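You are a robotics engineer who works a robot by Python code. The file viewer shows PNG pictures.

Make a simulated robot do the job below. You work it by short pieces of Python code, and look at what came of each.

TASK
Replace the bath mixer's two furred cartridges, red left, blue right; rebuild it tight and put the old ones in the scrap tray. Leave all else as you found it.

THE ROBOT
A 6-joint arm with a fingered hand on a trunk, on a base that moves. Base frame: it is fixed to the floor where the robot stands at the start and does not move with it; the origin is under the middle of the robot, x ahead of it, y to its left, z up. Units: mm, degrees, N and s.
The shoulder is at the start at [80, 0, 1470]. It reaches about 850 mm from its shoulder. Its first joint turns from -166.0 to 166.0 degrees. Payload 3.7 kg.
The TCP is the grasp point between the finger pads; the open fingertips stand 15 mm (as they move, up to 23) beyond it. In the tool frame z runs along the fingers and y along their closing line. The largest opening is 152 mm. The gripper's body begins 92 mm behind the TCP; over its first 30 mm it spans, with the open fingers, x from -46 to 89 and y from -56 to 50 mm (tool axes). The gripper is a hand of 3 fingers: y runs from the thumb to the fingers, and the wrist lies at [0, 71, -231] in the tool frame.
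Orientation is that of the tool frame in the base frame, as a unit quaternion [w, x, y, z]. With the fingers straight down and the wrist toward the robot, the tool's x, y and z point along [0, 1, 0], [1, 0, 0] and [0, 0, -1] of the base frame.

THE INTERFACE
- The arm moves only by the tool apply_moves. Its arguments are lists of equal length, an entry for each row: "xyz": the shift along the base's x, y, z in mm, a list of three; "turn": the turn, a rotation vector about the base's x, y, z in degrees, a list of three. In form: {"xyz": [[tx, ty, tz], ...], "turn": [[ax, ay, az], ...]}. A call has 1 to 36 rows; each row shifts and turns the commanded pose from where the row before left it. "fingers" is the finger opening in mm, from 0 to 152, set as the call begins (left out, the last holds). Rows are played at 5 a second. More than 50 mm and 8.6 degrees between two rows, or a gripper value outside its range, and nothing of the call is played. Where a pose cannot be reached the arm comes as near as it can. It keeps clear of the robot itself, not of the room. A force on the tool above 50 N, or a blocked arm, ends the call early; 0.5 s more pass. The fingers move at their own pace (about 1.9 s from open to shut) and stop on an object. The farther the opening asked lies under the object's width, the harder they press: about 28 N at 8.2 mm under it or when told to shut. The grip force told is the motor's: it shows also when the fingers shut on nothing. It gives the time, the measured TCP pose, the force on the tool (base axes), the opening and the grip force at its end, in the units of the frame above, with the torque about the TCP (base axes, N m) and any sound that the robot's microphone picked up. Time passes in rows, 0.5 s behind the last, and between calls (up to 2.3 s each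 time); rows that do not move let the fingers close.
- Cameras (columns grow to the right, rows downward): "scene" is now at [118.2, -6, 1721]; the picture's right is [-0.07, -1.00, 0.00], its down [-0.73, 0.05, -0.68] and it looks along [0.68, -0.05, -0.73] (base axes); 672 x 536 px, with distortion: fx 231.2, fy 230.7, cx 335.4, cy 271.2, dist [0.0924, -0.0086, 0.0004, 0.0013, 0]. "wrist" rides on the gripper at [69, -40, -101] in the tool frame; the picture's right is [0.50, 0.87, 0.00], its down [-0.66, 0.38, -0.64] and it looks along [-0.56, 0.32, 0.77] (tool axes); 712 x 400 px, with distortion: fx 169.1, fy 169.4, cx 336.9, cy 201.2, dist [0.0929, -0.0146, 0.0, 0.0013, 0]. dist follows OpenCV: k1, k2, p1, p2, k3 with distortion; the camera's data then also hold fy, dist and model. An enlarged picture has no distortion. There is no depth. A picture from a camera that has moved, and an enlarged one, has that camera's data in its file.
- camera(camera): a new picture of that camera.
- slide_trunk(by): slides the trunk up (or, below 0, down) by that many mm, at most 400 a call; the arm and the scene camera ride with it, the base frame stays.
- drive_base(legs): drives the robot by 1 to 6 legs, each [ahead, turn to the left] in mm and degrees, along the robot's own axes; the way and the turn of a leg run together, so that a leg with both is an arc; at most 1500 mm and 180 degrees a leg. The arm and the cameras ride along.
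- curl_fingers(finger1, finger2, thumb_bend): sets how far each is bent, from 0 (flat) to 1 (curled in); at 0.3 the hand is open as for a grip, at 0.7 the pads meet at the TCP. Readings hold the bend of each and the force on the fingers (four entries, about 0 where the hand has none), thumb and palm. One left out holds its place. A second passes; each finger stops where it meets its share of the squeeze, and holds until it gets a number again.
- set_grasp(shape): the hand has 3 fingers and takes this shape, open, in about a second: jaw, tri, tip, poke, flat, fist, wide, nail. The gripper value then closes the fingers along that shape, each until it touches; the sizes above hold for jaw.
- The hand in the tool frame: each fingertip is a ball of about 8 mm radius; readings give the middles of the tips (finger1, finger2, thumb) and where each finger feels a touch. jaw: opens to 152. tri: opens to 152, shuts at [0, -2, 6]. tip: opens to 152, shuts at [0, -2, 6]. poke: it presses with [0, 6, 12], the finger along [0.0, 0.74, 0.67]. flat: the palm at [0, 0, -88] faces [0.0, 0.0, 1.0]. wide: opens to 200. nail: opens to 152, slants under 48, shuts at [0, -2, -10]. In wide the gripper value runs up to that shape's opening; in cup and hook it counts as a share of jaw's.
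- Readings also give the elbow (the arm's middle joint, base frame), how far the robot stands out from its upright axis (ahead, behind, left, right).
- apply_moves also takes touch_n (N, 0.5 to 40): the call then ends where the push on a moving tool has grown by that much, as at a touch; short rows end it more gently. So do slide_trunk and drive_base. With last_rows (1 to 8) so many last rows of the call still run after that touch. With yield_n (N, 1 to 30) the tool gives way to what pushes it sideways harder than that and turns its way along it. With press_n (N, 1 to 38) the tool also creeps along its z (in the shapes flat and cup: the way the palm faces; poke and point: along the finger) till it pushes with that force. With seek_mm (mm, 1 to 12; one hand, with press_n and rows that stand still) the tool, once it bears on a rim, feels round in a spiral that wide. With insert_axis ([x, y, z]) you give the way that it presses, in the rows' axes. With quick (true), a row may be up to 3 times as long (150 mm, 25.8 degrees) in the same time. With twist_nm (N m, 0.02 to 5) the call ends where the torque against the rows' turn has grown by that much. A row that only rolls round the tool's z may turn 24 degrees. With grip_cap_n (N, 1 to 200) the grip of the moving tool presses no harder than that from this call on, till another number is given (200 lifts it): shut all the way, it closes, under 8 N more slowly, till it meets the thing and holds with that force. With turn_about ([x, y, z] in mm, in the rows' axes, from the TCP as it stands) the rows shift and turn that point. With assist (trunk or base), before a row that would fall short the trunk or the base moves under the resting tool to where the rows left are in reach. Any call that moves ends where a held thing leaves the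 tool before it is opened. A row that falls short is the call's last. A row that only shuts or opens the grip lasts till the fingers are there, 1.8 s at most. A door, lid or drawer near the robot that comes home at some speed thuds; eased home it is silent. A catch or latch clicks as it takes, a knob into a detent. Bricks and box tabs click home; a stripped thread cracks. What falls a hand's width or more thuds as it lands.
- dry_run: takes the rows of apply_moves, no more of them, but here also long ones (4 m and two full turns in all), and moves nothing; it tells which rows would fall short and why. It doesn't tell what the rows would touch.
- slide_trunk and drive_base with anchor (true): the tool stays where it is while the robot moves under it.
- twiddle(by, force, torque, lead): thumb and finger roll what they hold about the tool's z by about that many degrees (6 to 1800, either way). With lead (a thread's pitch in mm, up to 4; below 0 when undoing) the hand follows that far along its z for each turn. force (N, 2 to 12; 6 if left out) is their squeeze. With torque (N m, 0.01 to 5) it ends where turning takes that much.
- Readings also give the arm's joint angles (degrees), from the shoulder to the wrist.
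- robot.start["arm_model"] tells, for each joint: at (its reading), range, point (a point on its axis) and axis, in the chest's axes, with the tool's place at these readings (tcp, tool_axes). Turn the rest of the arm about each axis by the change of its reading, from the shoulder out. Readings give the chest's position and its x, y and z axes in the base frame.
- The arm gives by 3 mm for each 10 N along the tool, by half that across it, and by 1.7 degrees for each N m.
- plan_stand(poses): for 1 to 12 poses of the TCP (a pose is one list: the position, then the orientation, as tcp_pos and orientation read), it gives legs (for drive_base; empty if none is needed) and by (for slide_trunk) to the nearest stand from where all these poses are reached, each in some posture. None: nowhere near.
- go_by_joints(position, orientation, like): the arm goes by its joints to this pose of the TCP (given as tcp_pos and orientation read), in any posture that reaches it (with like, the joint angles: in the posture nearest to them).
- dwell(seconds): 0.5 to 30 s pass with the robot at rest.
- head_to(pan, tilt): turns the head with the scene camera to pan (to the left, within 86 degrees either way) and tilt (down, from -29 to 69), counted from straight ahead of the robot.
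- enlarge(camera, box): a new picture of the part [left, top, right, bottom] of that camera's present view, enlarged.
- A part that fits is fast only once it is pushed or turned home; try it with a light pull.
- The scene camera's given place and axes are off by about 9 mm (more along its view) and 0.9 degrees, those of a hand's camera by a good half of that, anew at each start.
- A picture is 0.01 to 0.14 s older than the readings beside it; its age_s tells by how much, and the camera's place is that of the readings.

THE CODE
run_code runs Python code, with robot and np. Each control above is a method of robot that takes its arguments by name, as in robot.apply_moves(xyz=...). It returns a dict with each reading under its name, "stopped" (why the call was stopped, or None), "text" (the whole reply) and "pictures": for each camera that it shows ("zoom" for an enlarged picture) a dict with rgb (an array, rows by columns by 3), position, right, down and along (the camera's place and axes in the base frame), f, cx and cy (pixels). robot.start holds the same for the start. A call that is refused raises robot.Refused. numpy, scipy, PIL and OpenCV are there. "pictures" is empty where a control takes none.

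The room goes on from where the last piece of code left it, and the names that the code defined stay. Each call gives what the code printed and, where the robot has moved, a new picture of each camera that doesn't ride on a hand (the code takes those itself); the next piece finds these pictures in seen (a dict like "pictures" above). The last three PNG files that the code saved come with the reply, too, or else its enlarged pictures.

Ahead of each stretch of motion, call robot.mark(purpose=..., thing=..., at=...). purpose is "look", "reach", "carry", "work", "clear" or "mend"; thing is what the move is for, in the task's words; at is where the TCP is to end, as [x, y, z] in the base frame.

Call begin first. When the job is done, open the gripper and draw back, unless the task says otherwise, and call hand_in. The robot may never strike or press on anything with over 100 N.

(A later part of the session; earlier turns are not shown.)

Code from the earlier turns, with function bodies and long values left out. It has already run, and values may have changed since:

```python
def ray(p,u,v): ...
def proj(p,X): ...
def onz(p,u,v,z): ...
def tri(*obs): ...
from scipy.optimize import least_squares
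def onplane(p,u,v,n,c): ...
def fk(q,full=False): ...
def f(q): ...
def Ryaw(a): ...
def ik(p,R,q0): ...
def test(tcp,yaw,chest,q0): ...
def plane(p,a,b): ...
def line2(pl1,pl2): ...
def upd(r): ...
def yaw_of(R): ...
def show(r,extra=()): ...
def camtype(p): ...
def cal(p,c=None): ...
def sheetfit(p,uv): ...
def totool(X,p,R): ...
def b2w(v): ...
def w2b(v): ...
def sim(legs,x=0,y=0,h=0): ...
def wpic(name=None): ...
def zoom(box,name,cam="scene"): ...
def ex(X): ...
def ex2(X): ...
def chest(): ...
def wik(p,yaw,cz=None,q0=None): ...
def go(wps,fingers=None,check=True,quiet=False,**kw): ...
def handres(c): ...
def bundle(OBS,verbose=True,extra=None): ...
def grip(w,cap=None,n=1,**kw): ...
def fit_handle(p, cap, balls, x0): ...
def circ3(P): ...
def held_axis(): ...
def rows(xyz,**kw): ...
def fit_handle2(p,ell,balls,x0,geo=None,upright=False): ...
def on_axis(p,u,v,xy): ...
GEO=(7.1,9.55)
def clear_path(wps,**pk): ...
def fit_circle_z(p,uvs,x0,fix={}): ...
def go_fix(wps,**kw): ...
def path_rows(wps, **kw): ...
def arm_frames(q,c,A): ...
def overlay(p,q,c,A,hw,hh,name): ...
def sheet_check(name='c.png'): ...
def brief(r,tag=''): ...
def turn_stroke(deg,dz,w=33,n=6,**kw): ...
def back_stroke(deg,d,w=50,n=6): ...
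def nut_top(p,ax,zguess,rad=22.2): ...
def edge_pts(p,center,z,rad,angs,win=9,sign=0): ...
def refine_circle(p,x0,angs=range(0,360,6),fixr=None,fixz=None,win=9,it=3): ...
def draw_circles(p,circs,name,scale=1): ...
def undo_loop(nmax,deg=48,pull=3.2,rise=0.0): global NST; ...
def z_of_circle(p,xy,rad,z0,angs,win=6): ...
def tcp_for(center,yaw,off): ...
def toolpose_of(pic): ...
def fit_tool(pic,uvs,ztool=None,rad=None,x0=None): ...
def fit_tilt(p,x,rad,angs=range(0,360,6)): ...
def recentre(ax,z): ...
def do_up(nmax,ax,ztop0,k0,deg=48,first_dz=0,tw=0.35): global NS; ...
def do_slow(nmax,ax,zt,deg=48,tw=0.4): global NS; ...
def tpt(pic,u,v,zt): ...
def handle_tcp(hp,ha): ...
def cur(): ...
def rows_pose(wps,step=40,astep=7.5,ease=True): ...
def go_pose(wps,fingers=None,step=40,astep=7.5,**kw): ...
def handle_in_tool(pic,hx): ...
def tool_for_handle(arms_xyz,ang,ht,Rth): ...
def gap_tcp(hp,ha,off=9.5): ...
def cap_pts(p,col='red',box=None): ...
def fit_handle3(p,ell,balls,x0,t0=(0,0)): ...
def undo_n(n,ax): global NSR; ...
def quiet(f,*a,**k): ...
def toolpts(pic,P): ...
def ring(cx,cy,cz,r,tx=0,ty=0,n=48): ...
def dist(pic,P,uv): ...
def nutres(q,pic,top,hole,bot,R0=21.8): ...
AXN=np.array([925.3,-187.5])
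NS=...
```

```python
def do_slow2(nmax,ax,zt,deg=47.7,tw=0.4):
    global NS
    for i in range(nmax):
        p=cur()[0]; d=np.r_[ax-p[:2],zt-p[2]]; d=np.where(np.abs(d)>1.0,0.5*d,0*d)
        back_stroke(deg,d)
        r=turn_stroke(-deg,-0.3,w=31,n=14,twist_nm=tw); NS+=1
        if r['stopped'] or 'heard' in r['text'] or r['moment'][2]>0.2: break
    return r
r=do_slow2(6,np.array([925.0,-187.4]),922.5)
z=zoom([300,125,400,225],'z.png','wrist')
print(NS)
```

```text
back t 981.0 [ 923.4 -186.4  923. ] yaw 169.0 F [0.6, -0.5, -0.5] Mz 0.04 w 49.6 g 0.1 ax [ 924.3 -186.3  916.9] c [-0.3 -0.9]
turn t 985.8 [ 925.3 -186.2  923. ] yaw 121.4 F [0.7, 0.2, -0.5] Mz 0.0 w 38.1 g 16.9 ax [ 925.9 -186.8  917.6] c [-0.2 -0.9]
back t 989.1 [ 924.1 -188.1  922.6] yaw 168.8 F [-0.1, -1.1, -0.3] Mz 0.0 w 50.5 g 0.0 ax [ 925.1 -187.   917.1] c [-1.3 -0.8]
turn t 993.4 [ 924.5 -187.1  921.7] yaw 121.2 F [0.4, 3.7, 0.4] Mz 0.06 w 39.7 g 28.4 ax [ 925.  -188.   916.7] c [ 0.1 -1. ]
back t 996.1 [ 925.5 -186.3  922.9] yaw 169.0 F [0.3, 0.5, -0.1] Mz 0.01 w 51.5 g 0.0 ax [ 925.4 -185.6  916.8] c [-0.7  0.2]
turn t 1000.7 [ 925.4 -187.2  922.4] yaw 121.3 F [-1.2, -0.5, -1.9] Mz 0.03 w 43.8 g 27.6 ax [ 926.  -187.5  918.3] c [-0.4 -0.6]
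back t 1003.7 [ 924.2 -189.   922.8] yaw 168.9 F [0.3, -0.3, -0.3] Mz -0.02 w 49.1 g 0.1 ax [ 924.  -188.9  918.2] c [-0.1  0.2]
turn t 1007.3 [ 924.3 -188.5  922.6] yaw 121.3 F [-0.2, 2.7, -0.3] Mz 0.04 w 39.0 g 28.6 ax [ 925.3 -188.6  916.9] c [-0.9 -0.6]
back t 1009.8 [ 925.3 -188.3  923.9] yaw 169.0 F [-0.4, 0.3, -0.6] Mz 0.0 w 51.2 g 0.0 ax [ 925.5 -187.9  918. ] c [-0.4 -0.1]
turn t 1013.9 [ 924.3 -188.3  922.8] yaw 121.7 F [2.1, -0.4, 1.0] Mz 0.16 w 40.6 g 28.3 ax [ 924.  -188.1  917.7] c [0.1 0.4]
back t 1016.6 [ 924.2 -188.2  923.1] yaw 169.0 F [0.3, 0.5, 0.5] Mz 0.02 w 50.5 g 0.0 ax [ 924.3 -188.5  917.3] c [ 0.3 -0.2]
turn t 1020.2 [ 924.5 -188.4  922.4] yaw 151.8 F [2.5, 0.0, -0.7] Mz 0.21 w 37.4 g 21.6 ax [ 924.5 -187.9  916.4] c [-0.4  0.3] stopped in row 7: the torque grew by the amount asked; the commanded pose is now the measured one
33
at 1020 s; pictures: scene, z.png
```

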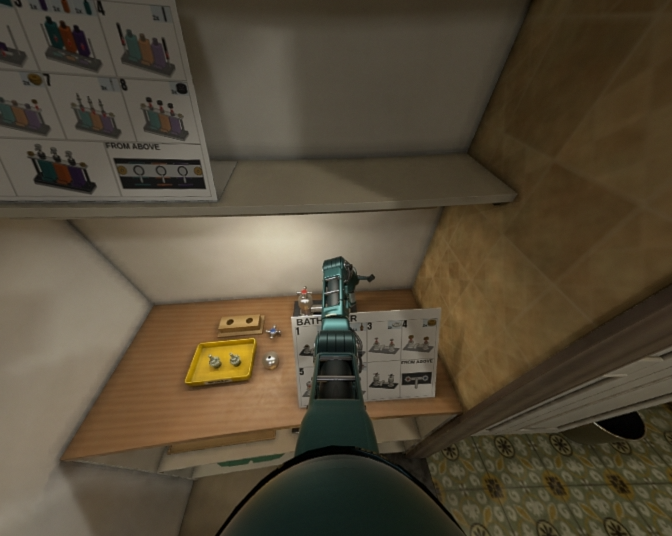

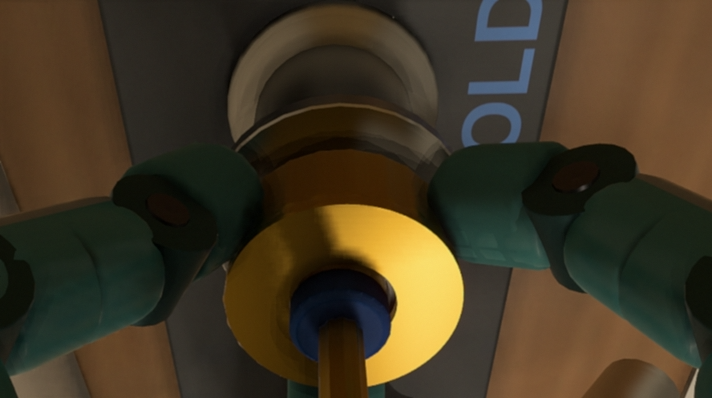

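```python
def step(deg,w=27):
    r=robot.apply_moves(xyz=[[0,0,0]]*2,turn=[[0,0,deg/2]]*2,fingers=w)
    return brief(r,'snug')
for i in range(8):
    r=step(-2.0)
    if r['moment'][2]>=0.53 or r['stopped'] or 'heard' in r['text']: break
z=zoom([300,125,400,225],'z.png','wrist')
```

```text
snug t 1021.1 [ 925.  -188.2  921.6] yaw 150.0 F [2.8, -0.7, -0.9] Mz 0.41 w 37.2 g 27.8 ax [ 925.  -187.7  915.6] c [-0.4  0.3]
snug t 1022.0 [ 925.  -188.2  921.5] yaw 148.2 F [3.0, 0.2, 0.9] Mz 0.5 w 38.1 g 27.7 ax [ 925.1 -187.7  915.5] c [-0.4  0.3]
snug t 1022.9 [ 925.  -188.2  921.5] yaw 145.9 F [2.7, 0.3, -0.2] Mz 0.56 w 38.1 g 28.0 ax [ 925.1 -187.8  915.5] c [-0.4  0.3]
at 1023 s; pictures: scene, z.png
```

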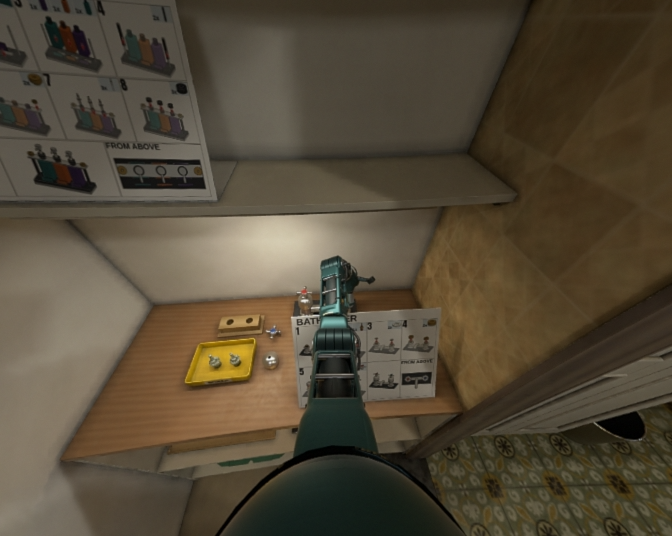

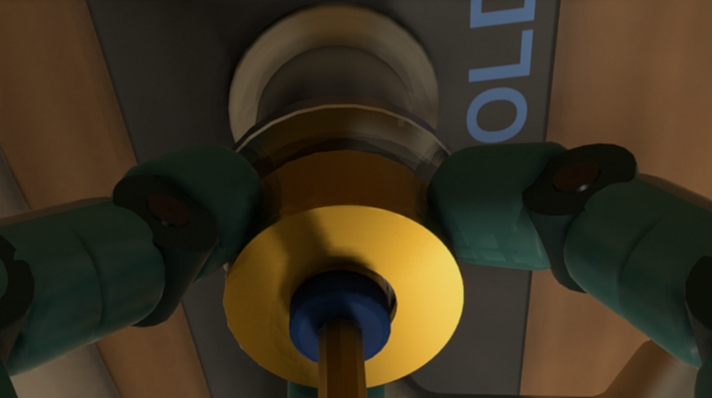

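```python
robot.mark(purpose='clear',thing='right nut',at=[925,-188,985])
rows([[0,0,0]]*4+[[0,0,5],[0,0,14],[0,0,20],[0,0,20]],fingers=58)
z=zoom([305,115,395,205],'z0.png','wrist')
a,qa=refine_circle(z,[925,-186.5,899,27.7],fixz=899,win=14,angs=range(0,360,6)); print('body flange',a,qa)
b,qb=refine_circle(z,[a[0],a[1]-0.8,925.5,21.9],fixr=21.9,win=8); print('nut',b,qb)
draw_circles(z,[a,b],'z.png',2)
robot.mark(purpose='reach',thing='right shroud',at=[714.5,64,851])
wps=[(b2w([893,-250,1005]),147),(b2w([865,-165,1012]),152),(b2w([815,-20,1000]),167),((722,63,945),182),((714.5,64,900),185)]
clear_path(wps)
go(wps,fingers=72)
p=wpic('w.png')
z=zoom([280,100,410,230],'z1.png','wrist')
```

```text
t 1026.0 tcp [ 923.6 -188.   982.2] yaw 145.0 tilt 0.7 F [0.3, 0.2, 1.2] M [0.01, 0.04, 0.0] w 57.5 g 0.1 stop None
   q [3.4, 45.1, 0.0, 61.0, -23.9, -73.0, -143.1] chest [256.8, -169.7, 1390.3] tips [[32.5, 18.7, 6.8], [-33.7, 20.1, 6.0], [-0.5, -36.8, 6.3]] ff [0.0, 0.0, 0.0, 0.0, 0.1, 0.0]
   > joints allow a turn about the tool's z of: [50.0, -20.0]
body flange [ 925.2 -185.7  899.    27.9] 0.7
nut [ 925.1 -186.8  927.3   21.9] 0.89
max ik err 0.0 min clearance 82.0 85.0 q end [ -30.4   14.9    0.    96.2  -19.7  -76.  -150.7]
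t 1029.2 tcp [714.6  62.1 900.7] yaw -174.9 tilt 0.4 F [-1.0, -0.3, -0.5] M [-0.03, 0.02, 0.0] w 71.0 g 0.0 stop None
   q [-30.2, 15.0, 0.0, 95.9, -19.3, -76.1, -151.0] chest [256.6, -169.5, 1390.3] tips [[38.9, 21.7, 5.2], [-37.6, 22.0, 6.6], [-0.1, -43.8, 6.1]] ff [0.1, 0.0, 0.0, 0.0, 0.0, 0.1]
   > joints allow a turn about the tool's z of: [80.0, -10.0]
at 1029 s; pictures: scene, z.png, w.png, z1.png
```

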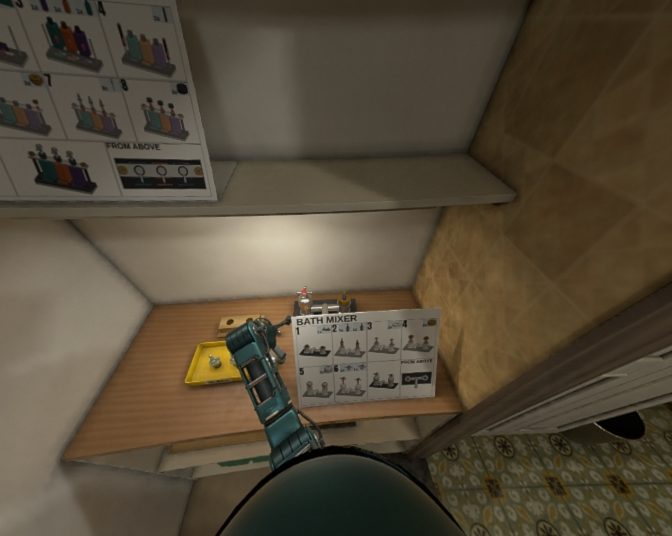

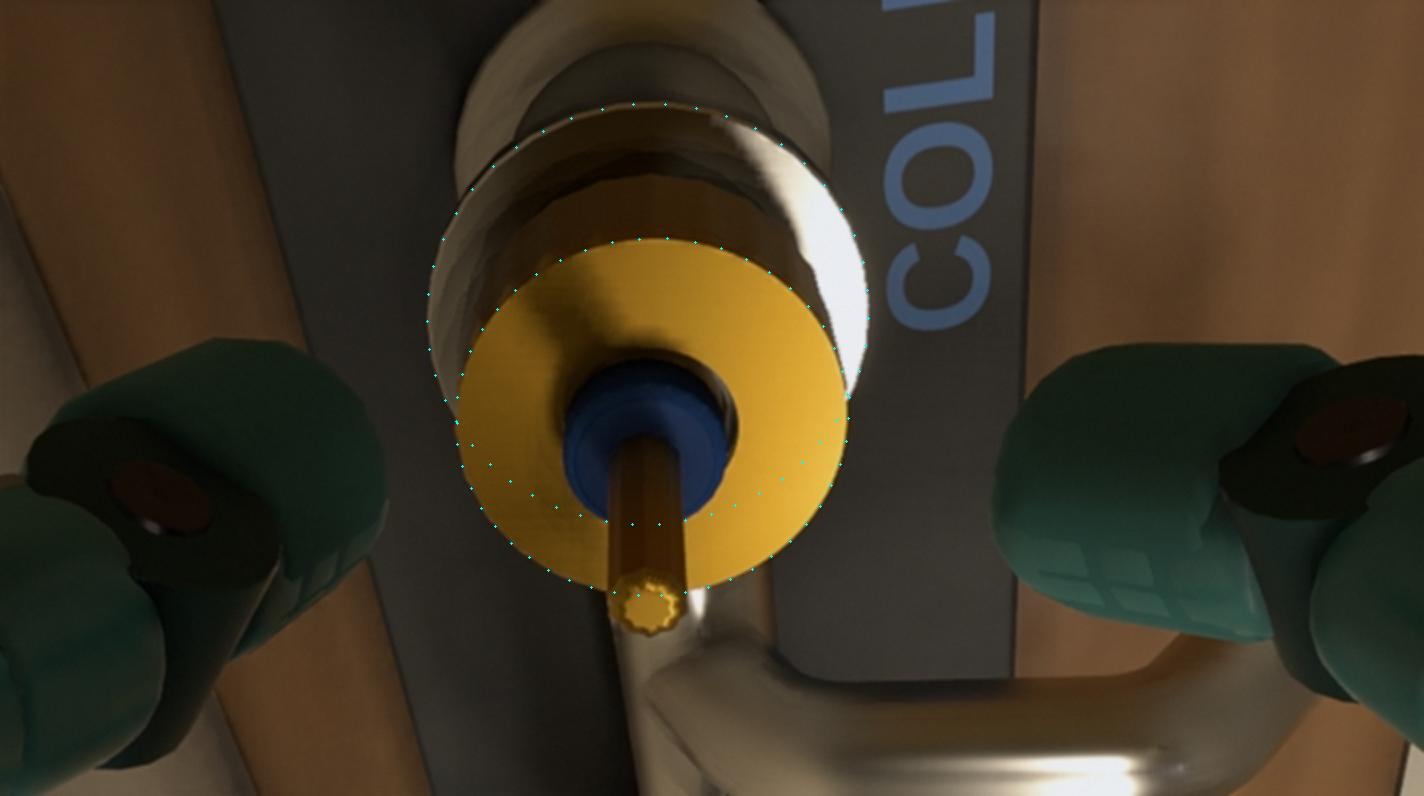

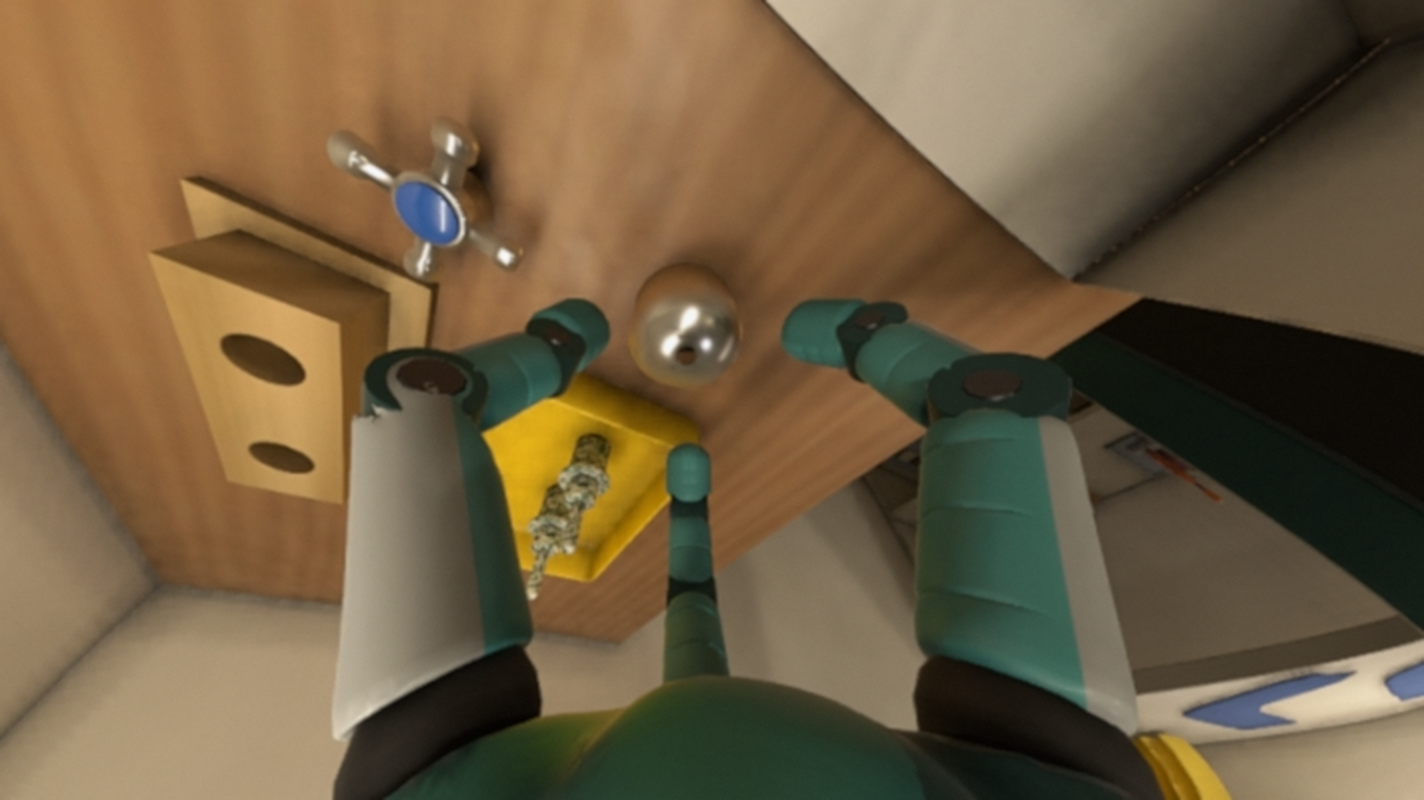

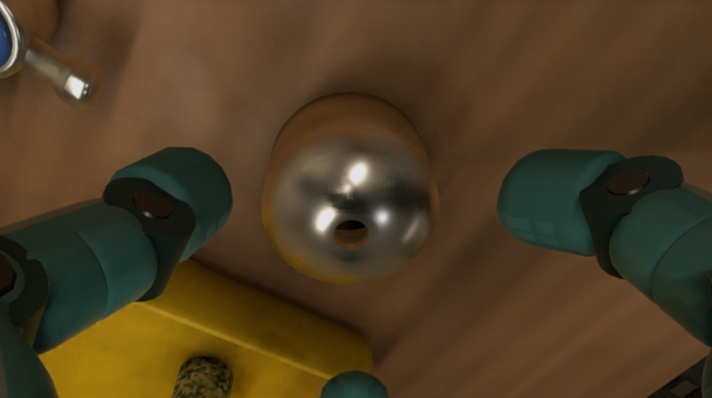

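```python
c_=cal(z)
P=np.array([onz(c_,u,v,829.5)[:2] for u,v in [(352,92),(320,98),(385,100),(293,115),(410,120),(278,137)]])
s=least_squares(lambda q:np.linalg.norm(P-q[:2],axis=1)-q[2],[714,64,26]); print(s.x,s.fun.round(1))
for R0 in (25,26,27):
    s=least_squares(lambda q:np.linalg.norm(P-q[:2],axis=1)-R0,[714,64]); print(R0,s.x)
for zz in (868,872,876,880): print(zz,onz(c_,351,235,zz))
print(held_axis())
```

```text
[715.7  65.1  26.1] [ 0.  -0.1  0.   0.1 -0.  -0. ]
25 [716.7  64.1]
26 [715.9  65. ]
27 [715.   65.9]
868 [714.9  66.6 868. ]
872 [716.5  64.6 872. ]
876 [718.1  62.7 876. ]
880 [719.7  60.7 880. ]
(array([714.4,  61.5, 894.7]), array([0.6, 0.2]), np.float64(43.96978515957548))
at 1029 s; pictures: none, as the robot has not moved
```

```python
T=np.array([715.8,65.2])
go([(np.r_[T,875],185),(np.r_[T,851],185)],step=11,touch_n=4)
print(held_axis())
p=cur()[0]; d=np.r_[T,851]-p; d=np.where(np.abs(d)>1.0,0.6*d,0)
rows([d,[0,0,0],[0,0,0]],fingers=44.5,grip_cap_n=28)
print(held_axis())
robot.mark(purpose='carry',thing='right shroud',at=[925,-187,924])
rows([[0,0,5],[0,0,12],[0,0,18]])
z=zoom([290,120,400,230],'z.png','wrist')
print(held_axis())
```

```text
t 1031.8 tcp [716.8  67.3 850.8] yaw -174.9 tilt 0.3 F [0.5, -2.0, -0.4] M [0.01, 0.02, 0.03] w 70.6 g 0.0 stop None
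   q [-30.6, 14.4, 0.0, 86.0, -21.0, -66.0, -146.7] chest [256.8, -169.6, 1390.3] tips [[38.9, 21.7, 5.2], [-37.6, 22.0, 6.6], [-0.1, -43.8, 6.1]] ff [0.1, 0.9, 0.0, 0.0, 0.1, 0.0]
   > touch: [-, [-60.0, 29.5, -14.8], -]
   > joints allow a turn about the tool's z of: [320.0, -20.0]
(array([716.7,  66.7, 844.8]), array([0.6, 0.2]), np.float64(43.96978515957548))
t 1032.9 tcp [716.7  65.6 849.5] yaw -174.9 tilt 0.2 F [1.0, -0.7, 0.8] M [0.0, -0.03, 0.01] w 49.8 g 21.5 stop None
   q [-30.5, 14.2, 0.0, 86.3, -21.0, -66.0, -146.7] chest [256.9, -169.4, 1390.3] tips [[26.6, 16.4, 4.9], [-26.7, 14.7, 5.0], [-0.4, -30.1, 5.8]] ff [20.9, 20.8, 0.0, 0.0, 21.1, 0.0]
   > mean force: [-0.18, 0.3, 0.18]
   > touch: [[22.2, 13.1, 4.1], [-22.0, 13.4, 4.4], [0.5, -24.5, 5.4]]
   > joints allow a turn about the tool's z of: [120.0, -20.0]
(array([716.2,  65.1, 844.3]), array([0.4, 0.5]), np.float64(30.618137401589436))
t 1034.0 tcp [716.5  65.5 887.8] yaw -174.9 tilt 0.3 F [-0.2, 0.2, -0.7] M [0.02, 0.02, -0.02] w 50.2 g 19.2 stop None
   q [-30.5, 14.8, 0.0, 93.2, -20.1, -73.1, -149.5] chest [256.8, -169.5, 1390.3] tips [[26.6, 16.4, 4.9], [-26.7, 14.7, 5.0], [-0.4, -30.5, 4.0]] ff [17.4, 17.4, 0.1, 0.0, 17.7, 0.1]
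   > touch: [[21.8, 12.7, 5.3], [-22.1, 13.9, 4.8], [-0.1, -24.7, 5.2]]
   > joints allow a turn about the tool's z of: [80.0, -20.0]
(array([716.3,  65. , 883.2]), array([0.4, 0.2]), np.float64(30.750660526484406))
at 1034 s; pictures: scene, z.png
```

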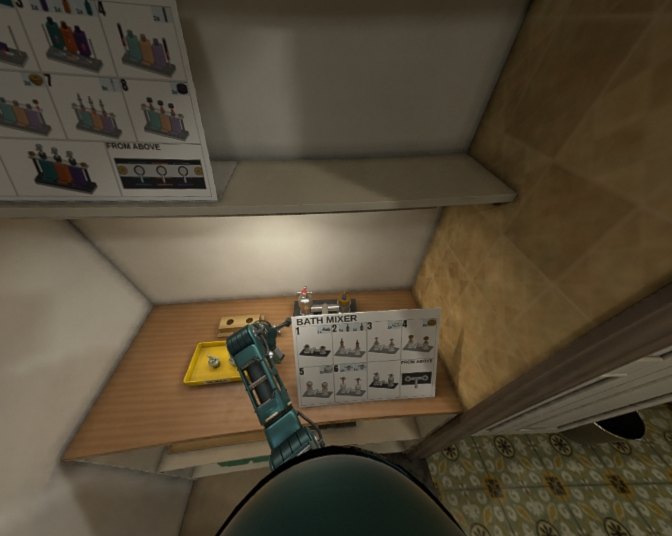

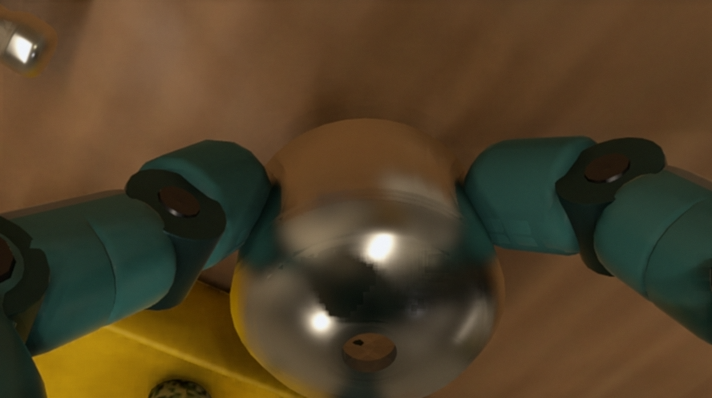

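```python
p,R=toolpose_of(z); c_=cal(z); n=R[:,2]
for zt in (-20,-22,-24): print(zt,totool(onplane(c_,370,353,n,p@n+zt),p,R))
print(fit_tool(z,[(358,118),(325,123),(395,124),(295,140),(425,141),(275,160),(448,162)],ztool=20,rad=26,x0=[0,0,20,26]))
S=robot.camera(camera='scene')['pictures']['scene']; S['cam']='scene'
zs2=zoom([175,300,305,430],'s.png')
```

```text
-20 [  0.4   1.4 -20. ]
-22 [  2.1   0.2 -22. ]
-24 [  3.7  -1.  -24. ]
(array([ 0.5,  0.1, 20. , 26. ]), array([ 0.7,  0.7,  0.4, -0.2, -0.5, -1. , -0.7,  0. , -0.1]))
at 1034 s; pictures: s.png
```

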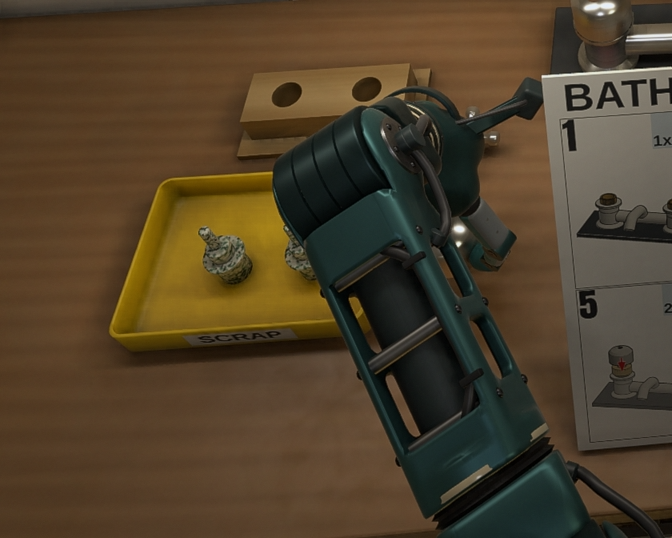

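```python
wps=[((724,62,945),182),(b2w([815,-20,1008]),167),(b2w([865,-165,1018]),152),(b2w([895,-262,1005]),146),((924.9,-187.0,988),145)]
clear_path(wps)
go(wps)
z=zoom([300,110,400,210],'z0.png','wrist')
a,qa=refine_circle(z,[925,-186.5,899,27.7],fixz=899,fixr=27.8,win=12,angs=range(0,360,6)); print('body flange',a,qa)
draw_circles(z,[a],'z.png',2)
print(held_axis())
```

```text
max ik err 0.0 min clearance 85.0 87.0 q end [   3.5   46.     0.    60.4  -23.6  -73.9 -143.3]
t 1037.0 tcp [ 925.7 -186.8  984.7] yaw 144.9 tilt 0.5 F [0.0, -0.1, -0.1] M [-0.02, 0.02, 0.01] w 50.1 g 19.1 stop None
   q [3.4, 46.6, 0.0, 58.6, -23.7, -73.3, -143.0] chest [257.2, -169.6, 1390.3] tips [[26.6, 16.4, 4.9], [-26.7, 14.7, 5.0], [-0.2, -30.0, 4.8]] ff [16.7, 17.1, 0.0, 0.1, 17.3, 0.0]
   > touch: [[22.7, 13.9, 4.8], [-22.1, 13.8, 4.3], [0.0, -25.0, 5.1]]
   > joints allow a turn about the tool's z of: [40.0, -20.0]
body flange [ 923.5 -186.4  899.    27.6] 0.85
(array([ 924.9, -186.8,  979.8]), array([0.4, 0.6]), np.float64(30.583626185003187))
at 1037 s; pictures: scene, z0.png, z.png
```

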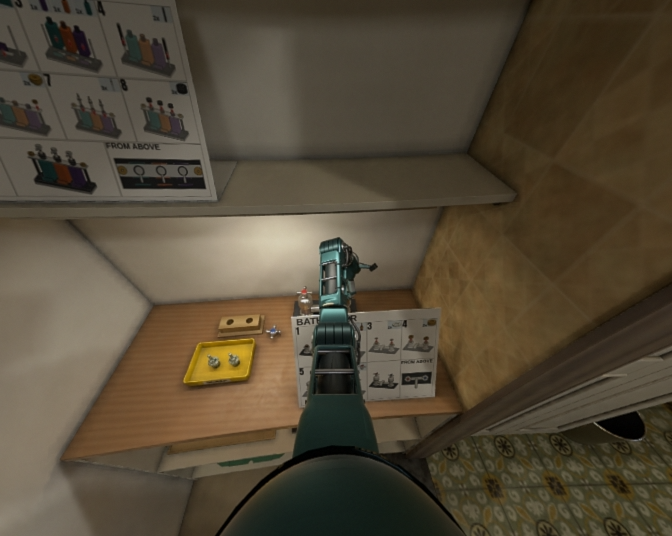

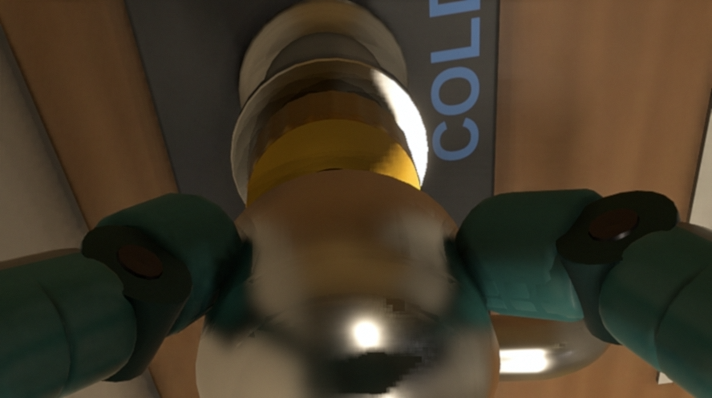

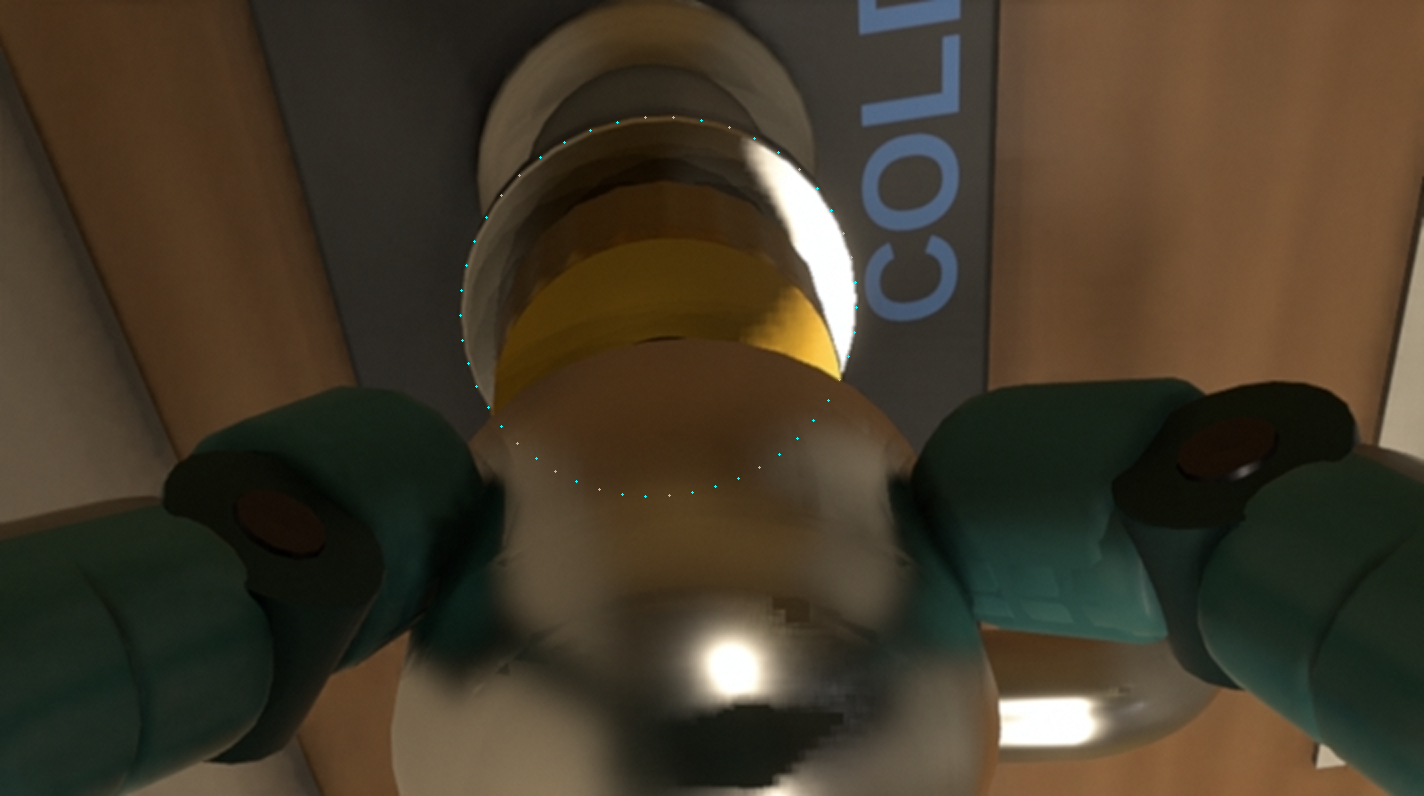

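```python
r=rows([[-0.4,-0.2,-5],[-0.4,-0.2,-8],[0,0,-8],[0,0,-8],[0,0,-5]],touch_n=3.5)
z=zoom([295,125,405,235],'z0.png','wrist')
a,qa=refine_circle(z,[924.5,-186.5,899,27.7],fixz=899,fixr=27.8,win=12,angs=list(range(180,361,5))); print('body flange',a,qa)
draw_circles(z,[a],'z.png',2)
print(held_axis())
```

```text
t 1038.7 tcp [ 924.4 -185.9  951.2] yaw 144.9 tilt 0.5 F [0.1, 0.0, -0.6] M [-0.01, -0.02, 0.0] w 50.0 g 18.9 stop None
   q [3.3, 45.6, 0.0, 53.4, -24.7, -67.6, -140.2] chest [257.0, -169.6, 1390.3] tips [[26.6, 16.4, 4.9], [-26.7, 14.7, 5.0], [0.0, -31.4, 4.9]] ff [15.6, 16.0, 0.1, 0.0, 15.7, 0.0]
   > touch: [[23.4, 12.8, 4.6], [-21.7, 12.6, 5.2], [0.0, -25.8, 4.5]]
   > joints allow a turn about the tool's z of: [30.0, -20.0]
body flange [ 924.5 -186.8  899.    27.8] 0.86
(array([ 924.4, -186.5,  946.3]), array([ 0.5, -0.4]), np.float64(31.050179486031848))
at 1039 s; pictures: scene, z0.png, z.png
```

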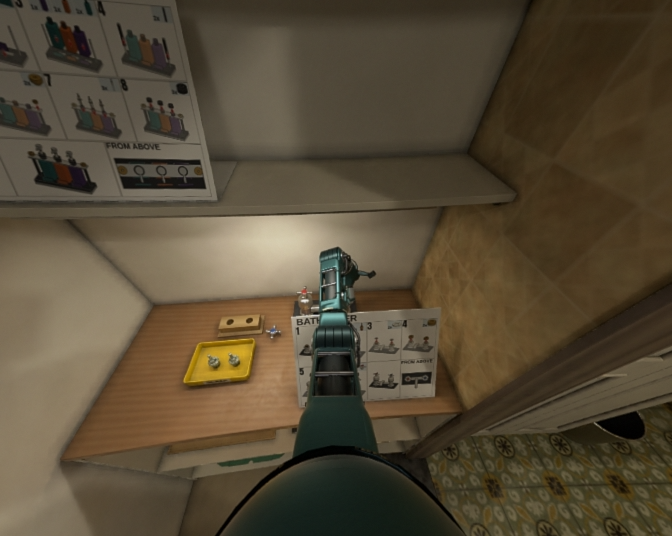

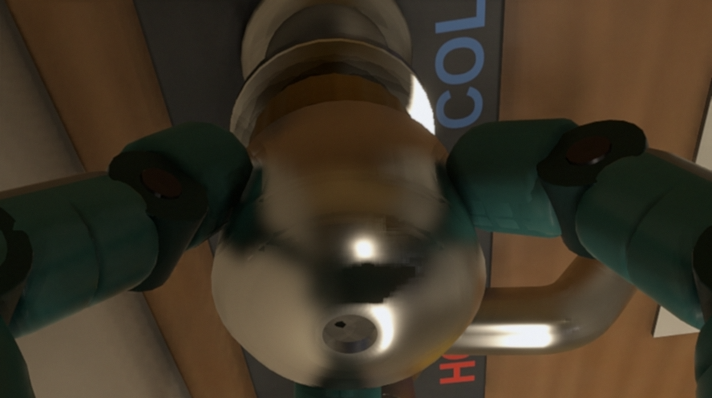

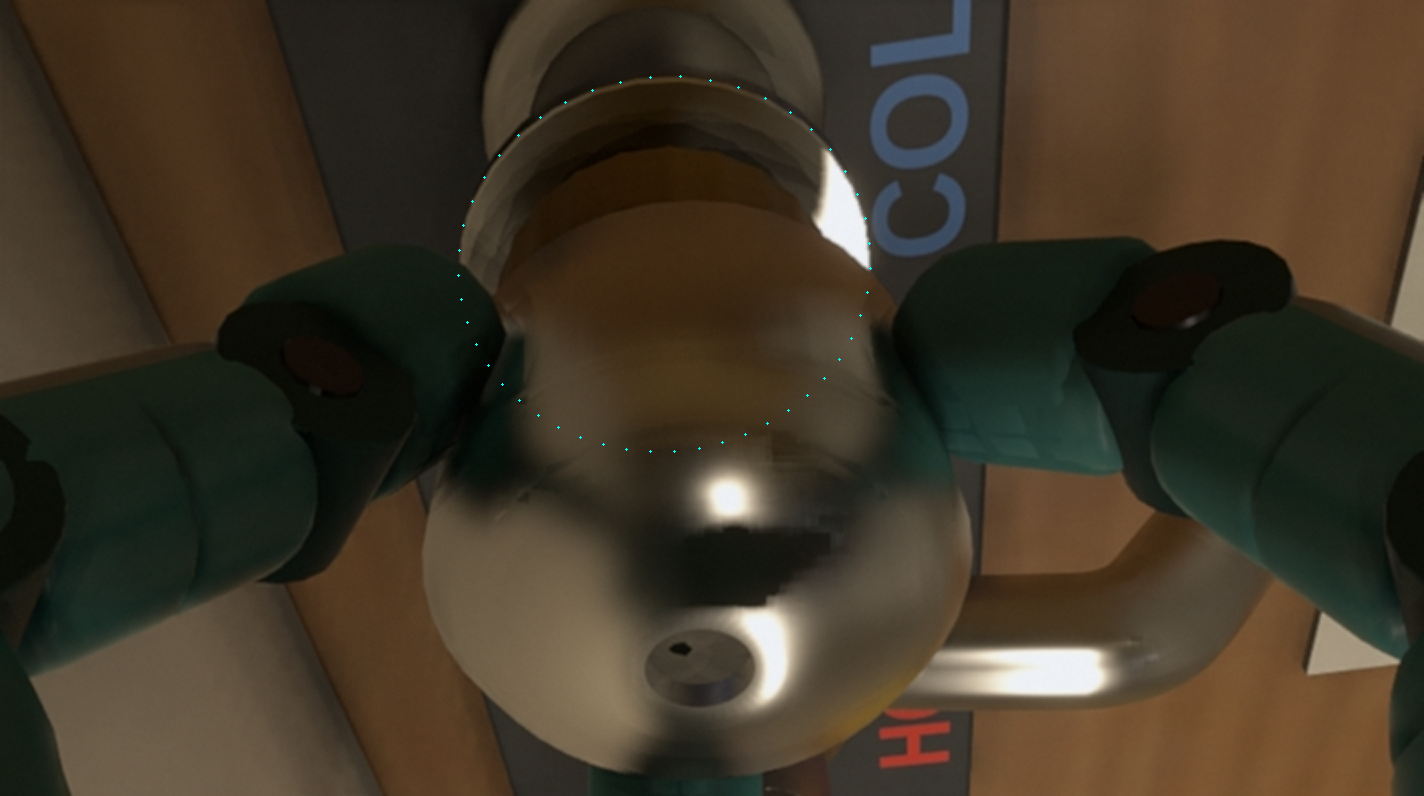

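```python
r=rows([[0,-0.7,-3]]+[[0,0,-4]]*7,touch_n=3.5)
z=zoom([295,125,405,235],'z.png','wrist')
print(held_axis())
```

```text
t 1040.6 tcp [ 925.2 -188.7  920.9] yaw 144.9 tilt 0.4 F [1.0, 0.5, 1.7] M [-0.01, -0.06, 0.0] w 50.0 g 19.3 stop None
   q [3.4, 45.9, 0.0, 46.5, -26.1, -61.4, -137.1] chest [257.1, -169.6, 1390.4] tips [[26.6, 16.4, 4.9], [-26.7, 14.7, 5.0], [0.0, -31.4, 4.9]] ff [15.3, 16.4, 0.1, 0.0, 16.3, 0.0]
   > touch: [[22.9, 12.6, 4.8], [-21.7, 12.8, 5.2], [0.2, -26.1, 4.9]]
   > joints allow a turn about the tool's z of: [20.0, -20.0]
(array([ 925.2, -189.3,  916. ]), array([ 0.5, -0.4]), np.float64(31.050179486031848))
at 1041 s; pictures: scene, z.png
```

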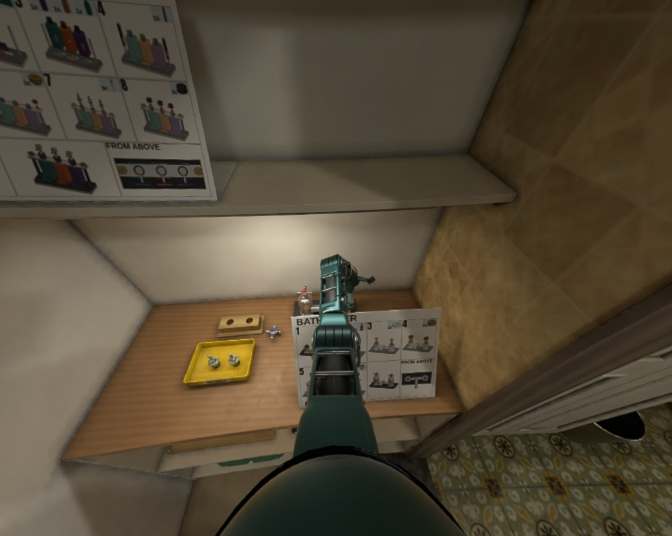

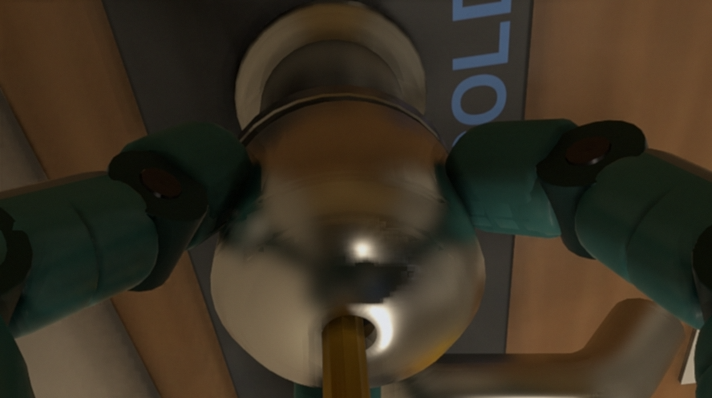

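```python
robot.mark(purpose='work',thing='right shroud',at=[925,-187.5,920])
r=rows([[0,0.4,-1],[0,0.4,-1],[0,0,-1],[0,0,-1],[0,0,-1]],touch_n=7)
print(r['text'])
z=zoom([295,125,405,235],'z.png','wrist')
print(held_axis())
```

```text
t 1042.1 tcp [ 925.9 -187.7  921. ] yaw 144.9 tilt 0.1 F [1.8, -2.0, 7.6] M [-0.02, -0.09, -0.01] w 49.9 g 18.4 stop None
   q [3.4, 45.9, 0.0, 45.9, -26.4, -60.7, -136.6] chest [255.1, -169.8, 1390.3] tips [[26.6, 16.4, 4.9], [-26.7, 14.7, 5.0], [0.0, -31.4, 4.9]] ff [15.5, 16.1, 0.0, 0.1, 17.9, 0.1]
   > touch: [[23.0, 12.7, 5.1], [-22.8, 12.7, 4.7], [0.2, -25.8, 5.3]]
   > joints allow a turn about the tool's z of: [20.0, -20.0]
   > heard: snap
t: 1042.1
tcp_pos: [925.9, -187.7, 921.0]
orientation: [0.0, -0.461, 0.887, -0.001]
wrist_force: [1.8, -2.0, 7.6]
moment: [-0.02, -0.09, -0.01]
gripper_width: 49.9
grip_force: 18.4
shape: tip
bend: [0.58, 0.59, 0.57]
finger forces: [15.5, 16.1, 0.0, 0.1, 17.9, 0.1]
fingertips: [[26.6, 16.4, 4.9], [-26.7, 14.7, 5.0], [0.0, -31.4, 4.9]]
touch: [[23.0, 12.7, 5.1], [-22.8, 12.7, 4.7], [0.2, -25.8, 5.3]]
joint angles: [3.4, 45.9, 0.0, 45.9, -26.4, -60.7, -136.6]
elbow: [604.8, -152.3, 1180.2]
joints allow a turn about the tool's z of: [20.0, -20.0]
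trunk travel left (down, up): [-750.0, 90.0]
robot x, y, heading: [254.5, -171.4, 5.1]
stands out: [728.0, 268.0, 304.0, 304.0]
chest position: [255.1, -169.8, 1390.3]
chest axes: [[0.9959, 0.0903, 0.0008], [-0.0903, 0.9959, 0.0002], [-0.0007, -0.0003, 1.0]]
head pan, tilt: [-3.9, 46.9]
heard: snap
(array([ 925.9, -188.3,  916.1]), array([ 0.5, -0.4]), np.float64(31.050179486031848))
at 1042 s; pictures: scene, z.png
```

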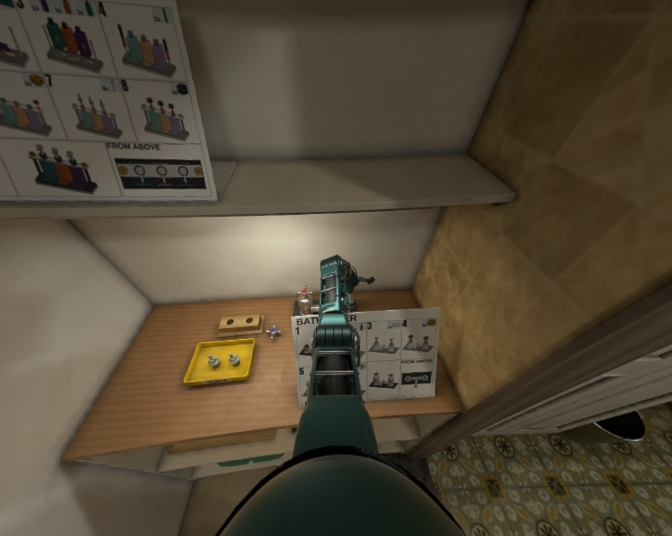

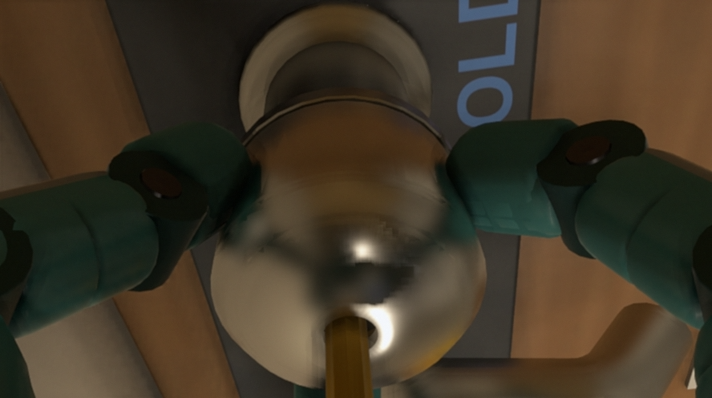

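```python
robot.mark(purpose='clear',thing='right shroud',at=[925,-187.5,985])
rows([[0,0,2],[0,0,1],[0,0,0],[0,0,0],[0,0,5],[0,0,14],[0,0,22],[0,0,22]],fingers=74)
z=zoom([300,110,400,210],'z.png','wrist')
print(GEO)
S=robot.camera(camera='scene')['pictures']['scene']; S['cam']='scene'
u,v=proj(cal(S),[[818.9,77,853.5]])[0]
zs=zoom([u-22,v-18,u+22,v+18],'s.png')
```

```text
t 1044.2 tcp [ 925.1 -186.4  981.8] yaw 145.0 tilt 0.4 F [0.2, -0.3, 0.7] M [0.0, 0.01, 0.02] w 73.3 g 0.0 stop None
   q [3.2, 46.2, 0.0, 58.7, -23.9, -73.0, -142.8] chest [255.7, -169.8, 1389.6] tips [[39.0, 21.9, 6.5], [-39.9, 22.2, 5.4], [-0.1, -45.3, 6.3]] ff [0.0, 0.0, 0.0, 0.1, 0.0, 0.0]
   > joints allow a turn about the tool's z of: [40.0, -20.0]
(7.1, 9.55)
at 1044 s; pictures: scene, z.png, s.png
```

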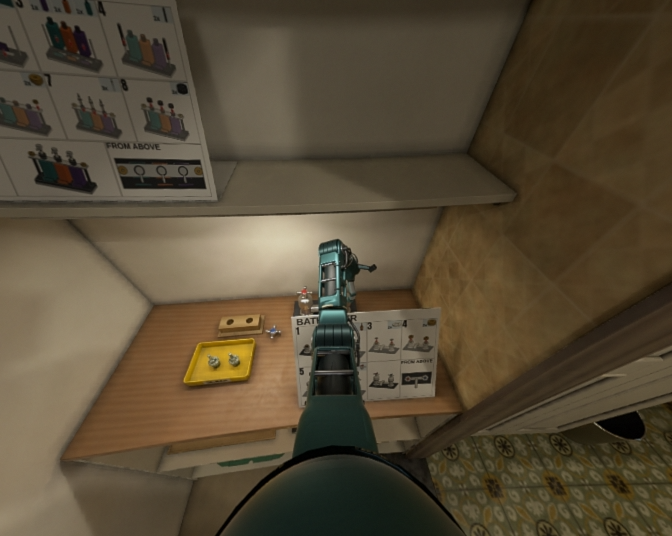

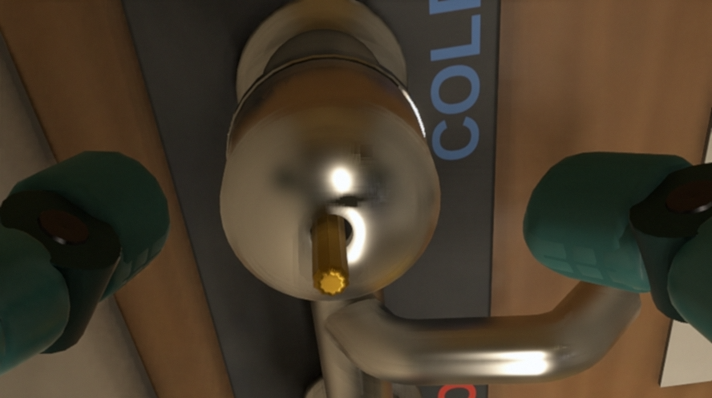

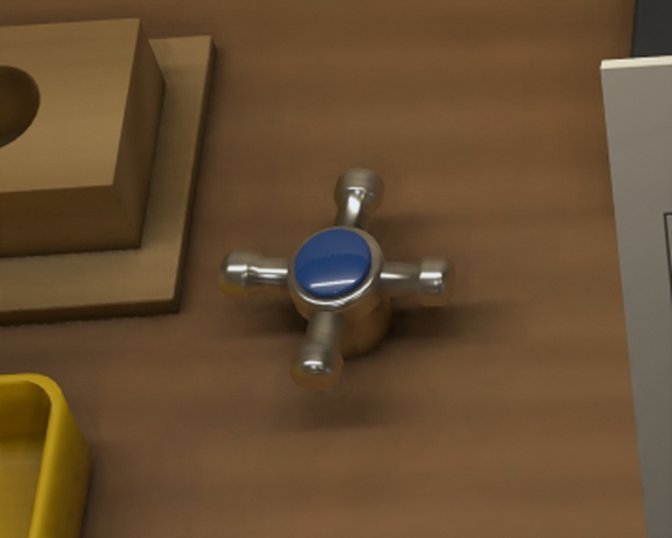

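```python
STEMR=onz(cal(z),332,282,960); print('stem top',STEMR)
zA=zoom([290,130,400,240],None,'wrist'); zB=zoom([290,120,400,230],None,'wrist')
def ray_tool(pic,u,v):
    p,R=toolpose_of(pic); o,d=ray(cal(pic),u,v); return R.T@(o-p),R.T@d
def joint(pic,uv,ang,off):
    o,d=ray_tool(pic,*uv); e=np.array([np.cos(np.radians(ang)),np.sin(np.radians(ang)),0]); n=np.array([-e[1],e[0],0])
    if n@o<0: n=-n
    t=(off-n@o)/(n@d); P=o+t*d; return round(P@e,1),round(P[2],1)
for name,pic,L,Rr,tip in [('nail15',zA,(200,178),(548,177),(14.8,-11)),('nail25',zA,(170,163),(587,160),(21,-9.4)),('nail43',zA,(105,135),(643,145),(30,-10.4)),('tip42',zB,(197,208),(578,177),(26,4.4))]:
    for off in (7,9):
        print(name,off,'L as30',joint(pic,L,30,off),'L as150',joint(pic,L,150,off),'R as30',joint(pic,Rr,30,off),'R as150',joint(pic,Rr,150,off),'R as270',joint(pic,Rr,270,off),'tip',tip)
print([ray_tool(zA,*uv) for uv in [(200,178),(548,177),(360,360)]])
```

```text
stem top [ 925.5 -186.2  960. ]
nail15 7 L as30 (np.float64(-46.0), np.float64(52.2)) L as150 (np.float64(-80.4), np.float64(-99.5)) R as30 (np.float64(38.7), np.float64(-12.5)) R as150 (np.float64(-81.1), np.float64(-100.7)) R as270 (np.float64(-73.9), np.float64(76.6)) tip (14.8, -11)
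nail15 9 L as30 (np.float64(-43.6), np.float64(47.6)) L as150 (np.float64(-75.0), np.float64(-91.2)) R as30 (np.float64(38.6), np.float64(-15.2)) R as150 (np.float64(-84.1), np.float64(-105.4)) R as270 (np.float64(-69.9), np.float64(70.7)) tip (14.8, -11)
nail25 7 L as30 (np.float64(-62.5), np.float64(73.7)) L as150 (np.float64(-80.5), np.float64(-99.7)) R as30 (np.float64(45.2), np.float64(-12.4)) R as150 (np.float64(-81.1), np.float64(-100.6)) R as270 (np.float64(-110.2), np.float64(118.5)) tip (21, -9.4)
nail25 9 L as30 (np.float64(-59.5), np.float64(68.5)) L as150 (np.float64(-76.3), np.float64(-92.8)) R as30 (np.float64(44.9), np.float64(-15.1)) R as150 (np.float64(-83.5), np.float64(-104.8)) R as270 (np.float64(-105.0), np.float64(111.1)) tip (21, -9.4)
nail43 7 L as30 (np.float64(-114.4), np.float64(138.8)) L as150 (np.float64(-80.6), np.float64(-99.8)) R as30 (np.float64(53.3), np.float64(-14.5)) R as150 (np.float64(-81.0), np.float64(-100.6)) R as270 (np.float64(-188.8), np.float64(201.2)) tip (30, -10.4)
nail43 9 L as30 (np.float64(-109.9), np.float64(131.6)) L as150 (np.float64(-77.8), np.float64(-94.8)) R as30 (np.float64(52.7), np.float64(-17.1)) R as150 (np.float64(-83.0), np.float64(-104.0)) R as270 (np.float64(-180.9), np.float64(191.1)) tip (30, -10.4)
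tip42 7 L as30 (np.float64(-47.9), np.float64(56.7)) L as150 (np.float64(-80.4), np.float64(-99.5)) R as30 (np.float64(45.4), np.float64(-6.5)) R as150 (np.float64(-81.1), np.float64(-100.6)) R as270 (np.float64(-111.7), np.float64(134.9)) tip (26, 4.4)
tip42 9 L as30 (np.float64(-45.5), np.float64(52.0)) L as150 (np.float64(-75.2), np.float64(-91.3)) R as30 (np.float64(45.1), np.float64(-9.3)) R as150 (np.float64(-83.5), np.float64(-105.0)) R as270 (np.float64(-106.4), np.float64(127.0)) tip (26, 4.4)
[(array([  66.6,  -46.3, -100.3]), array([-0.6,  0.1,  0.8])), (array([  66.6,  -46.3, -100.3]), array([-0.3,  0.5,  0.8])), (array([  66.6,  -46.3, -100.3]), array([-0.6,  0.4,  0.7]))]
at 1044 s; pictures: 873_zoom.png, 874_zoom.png
```

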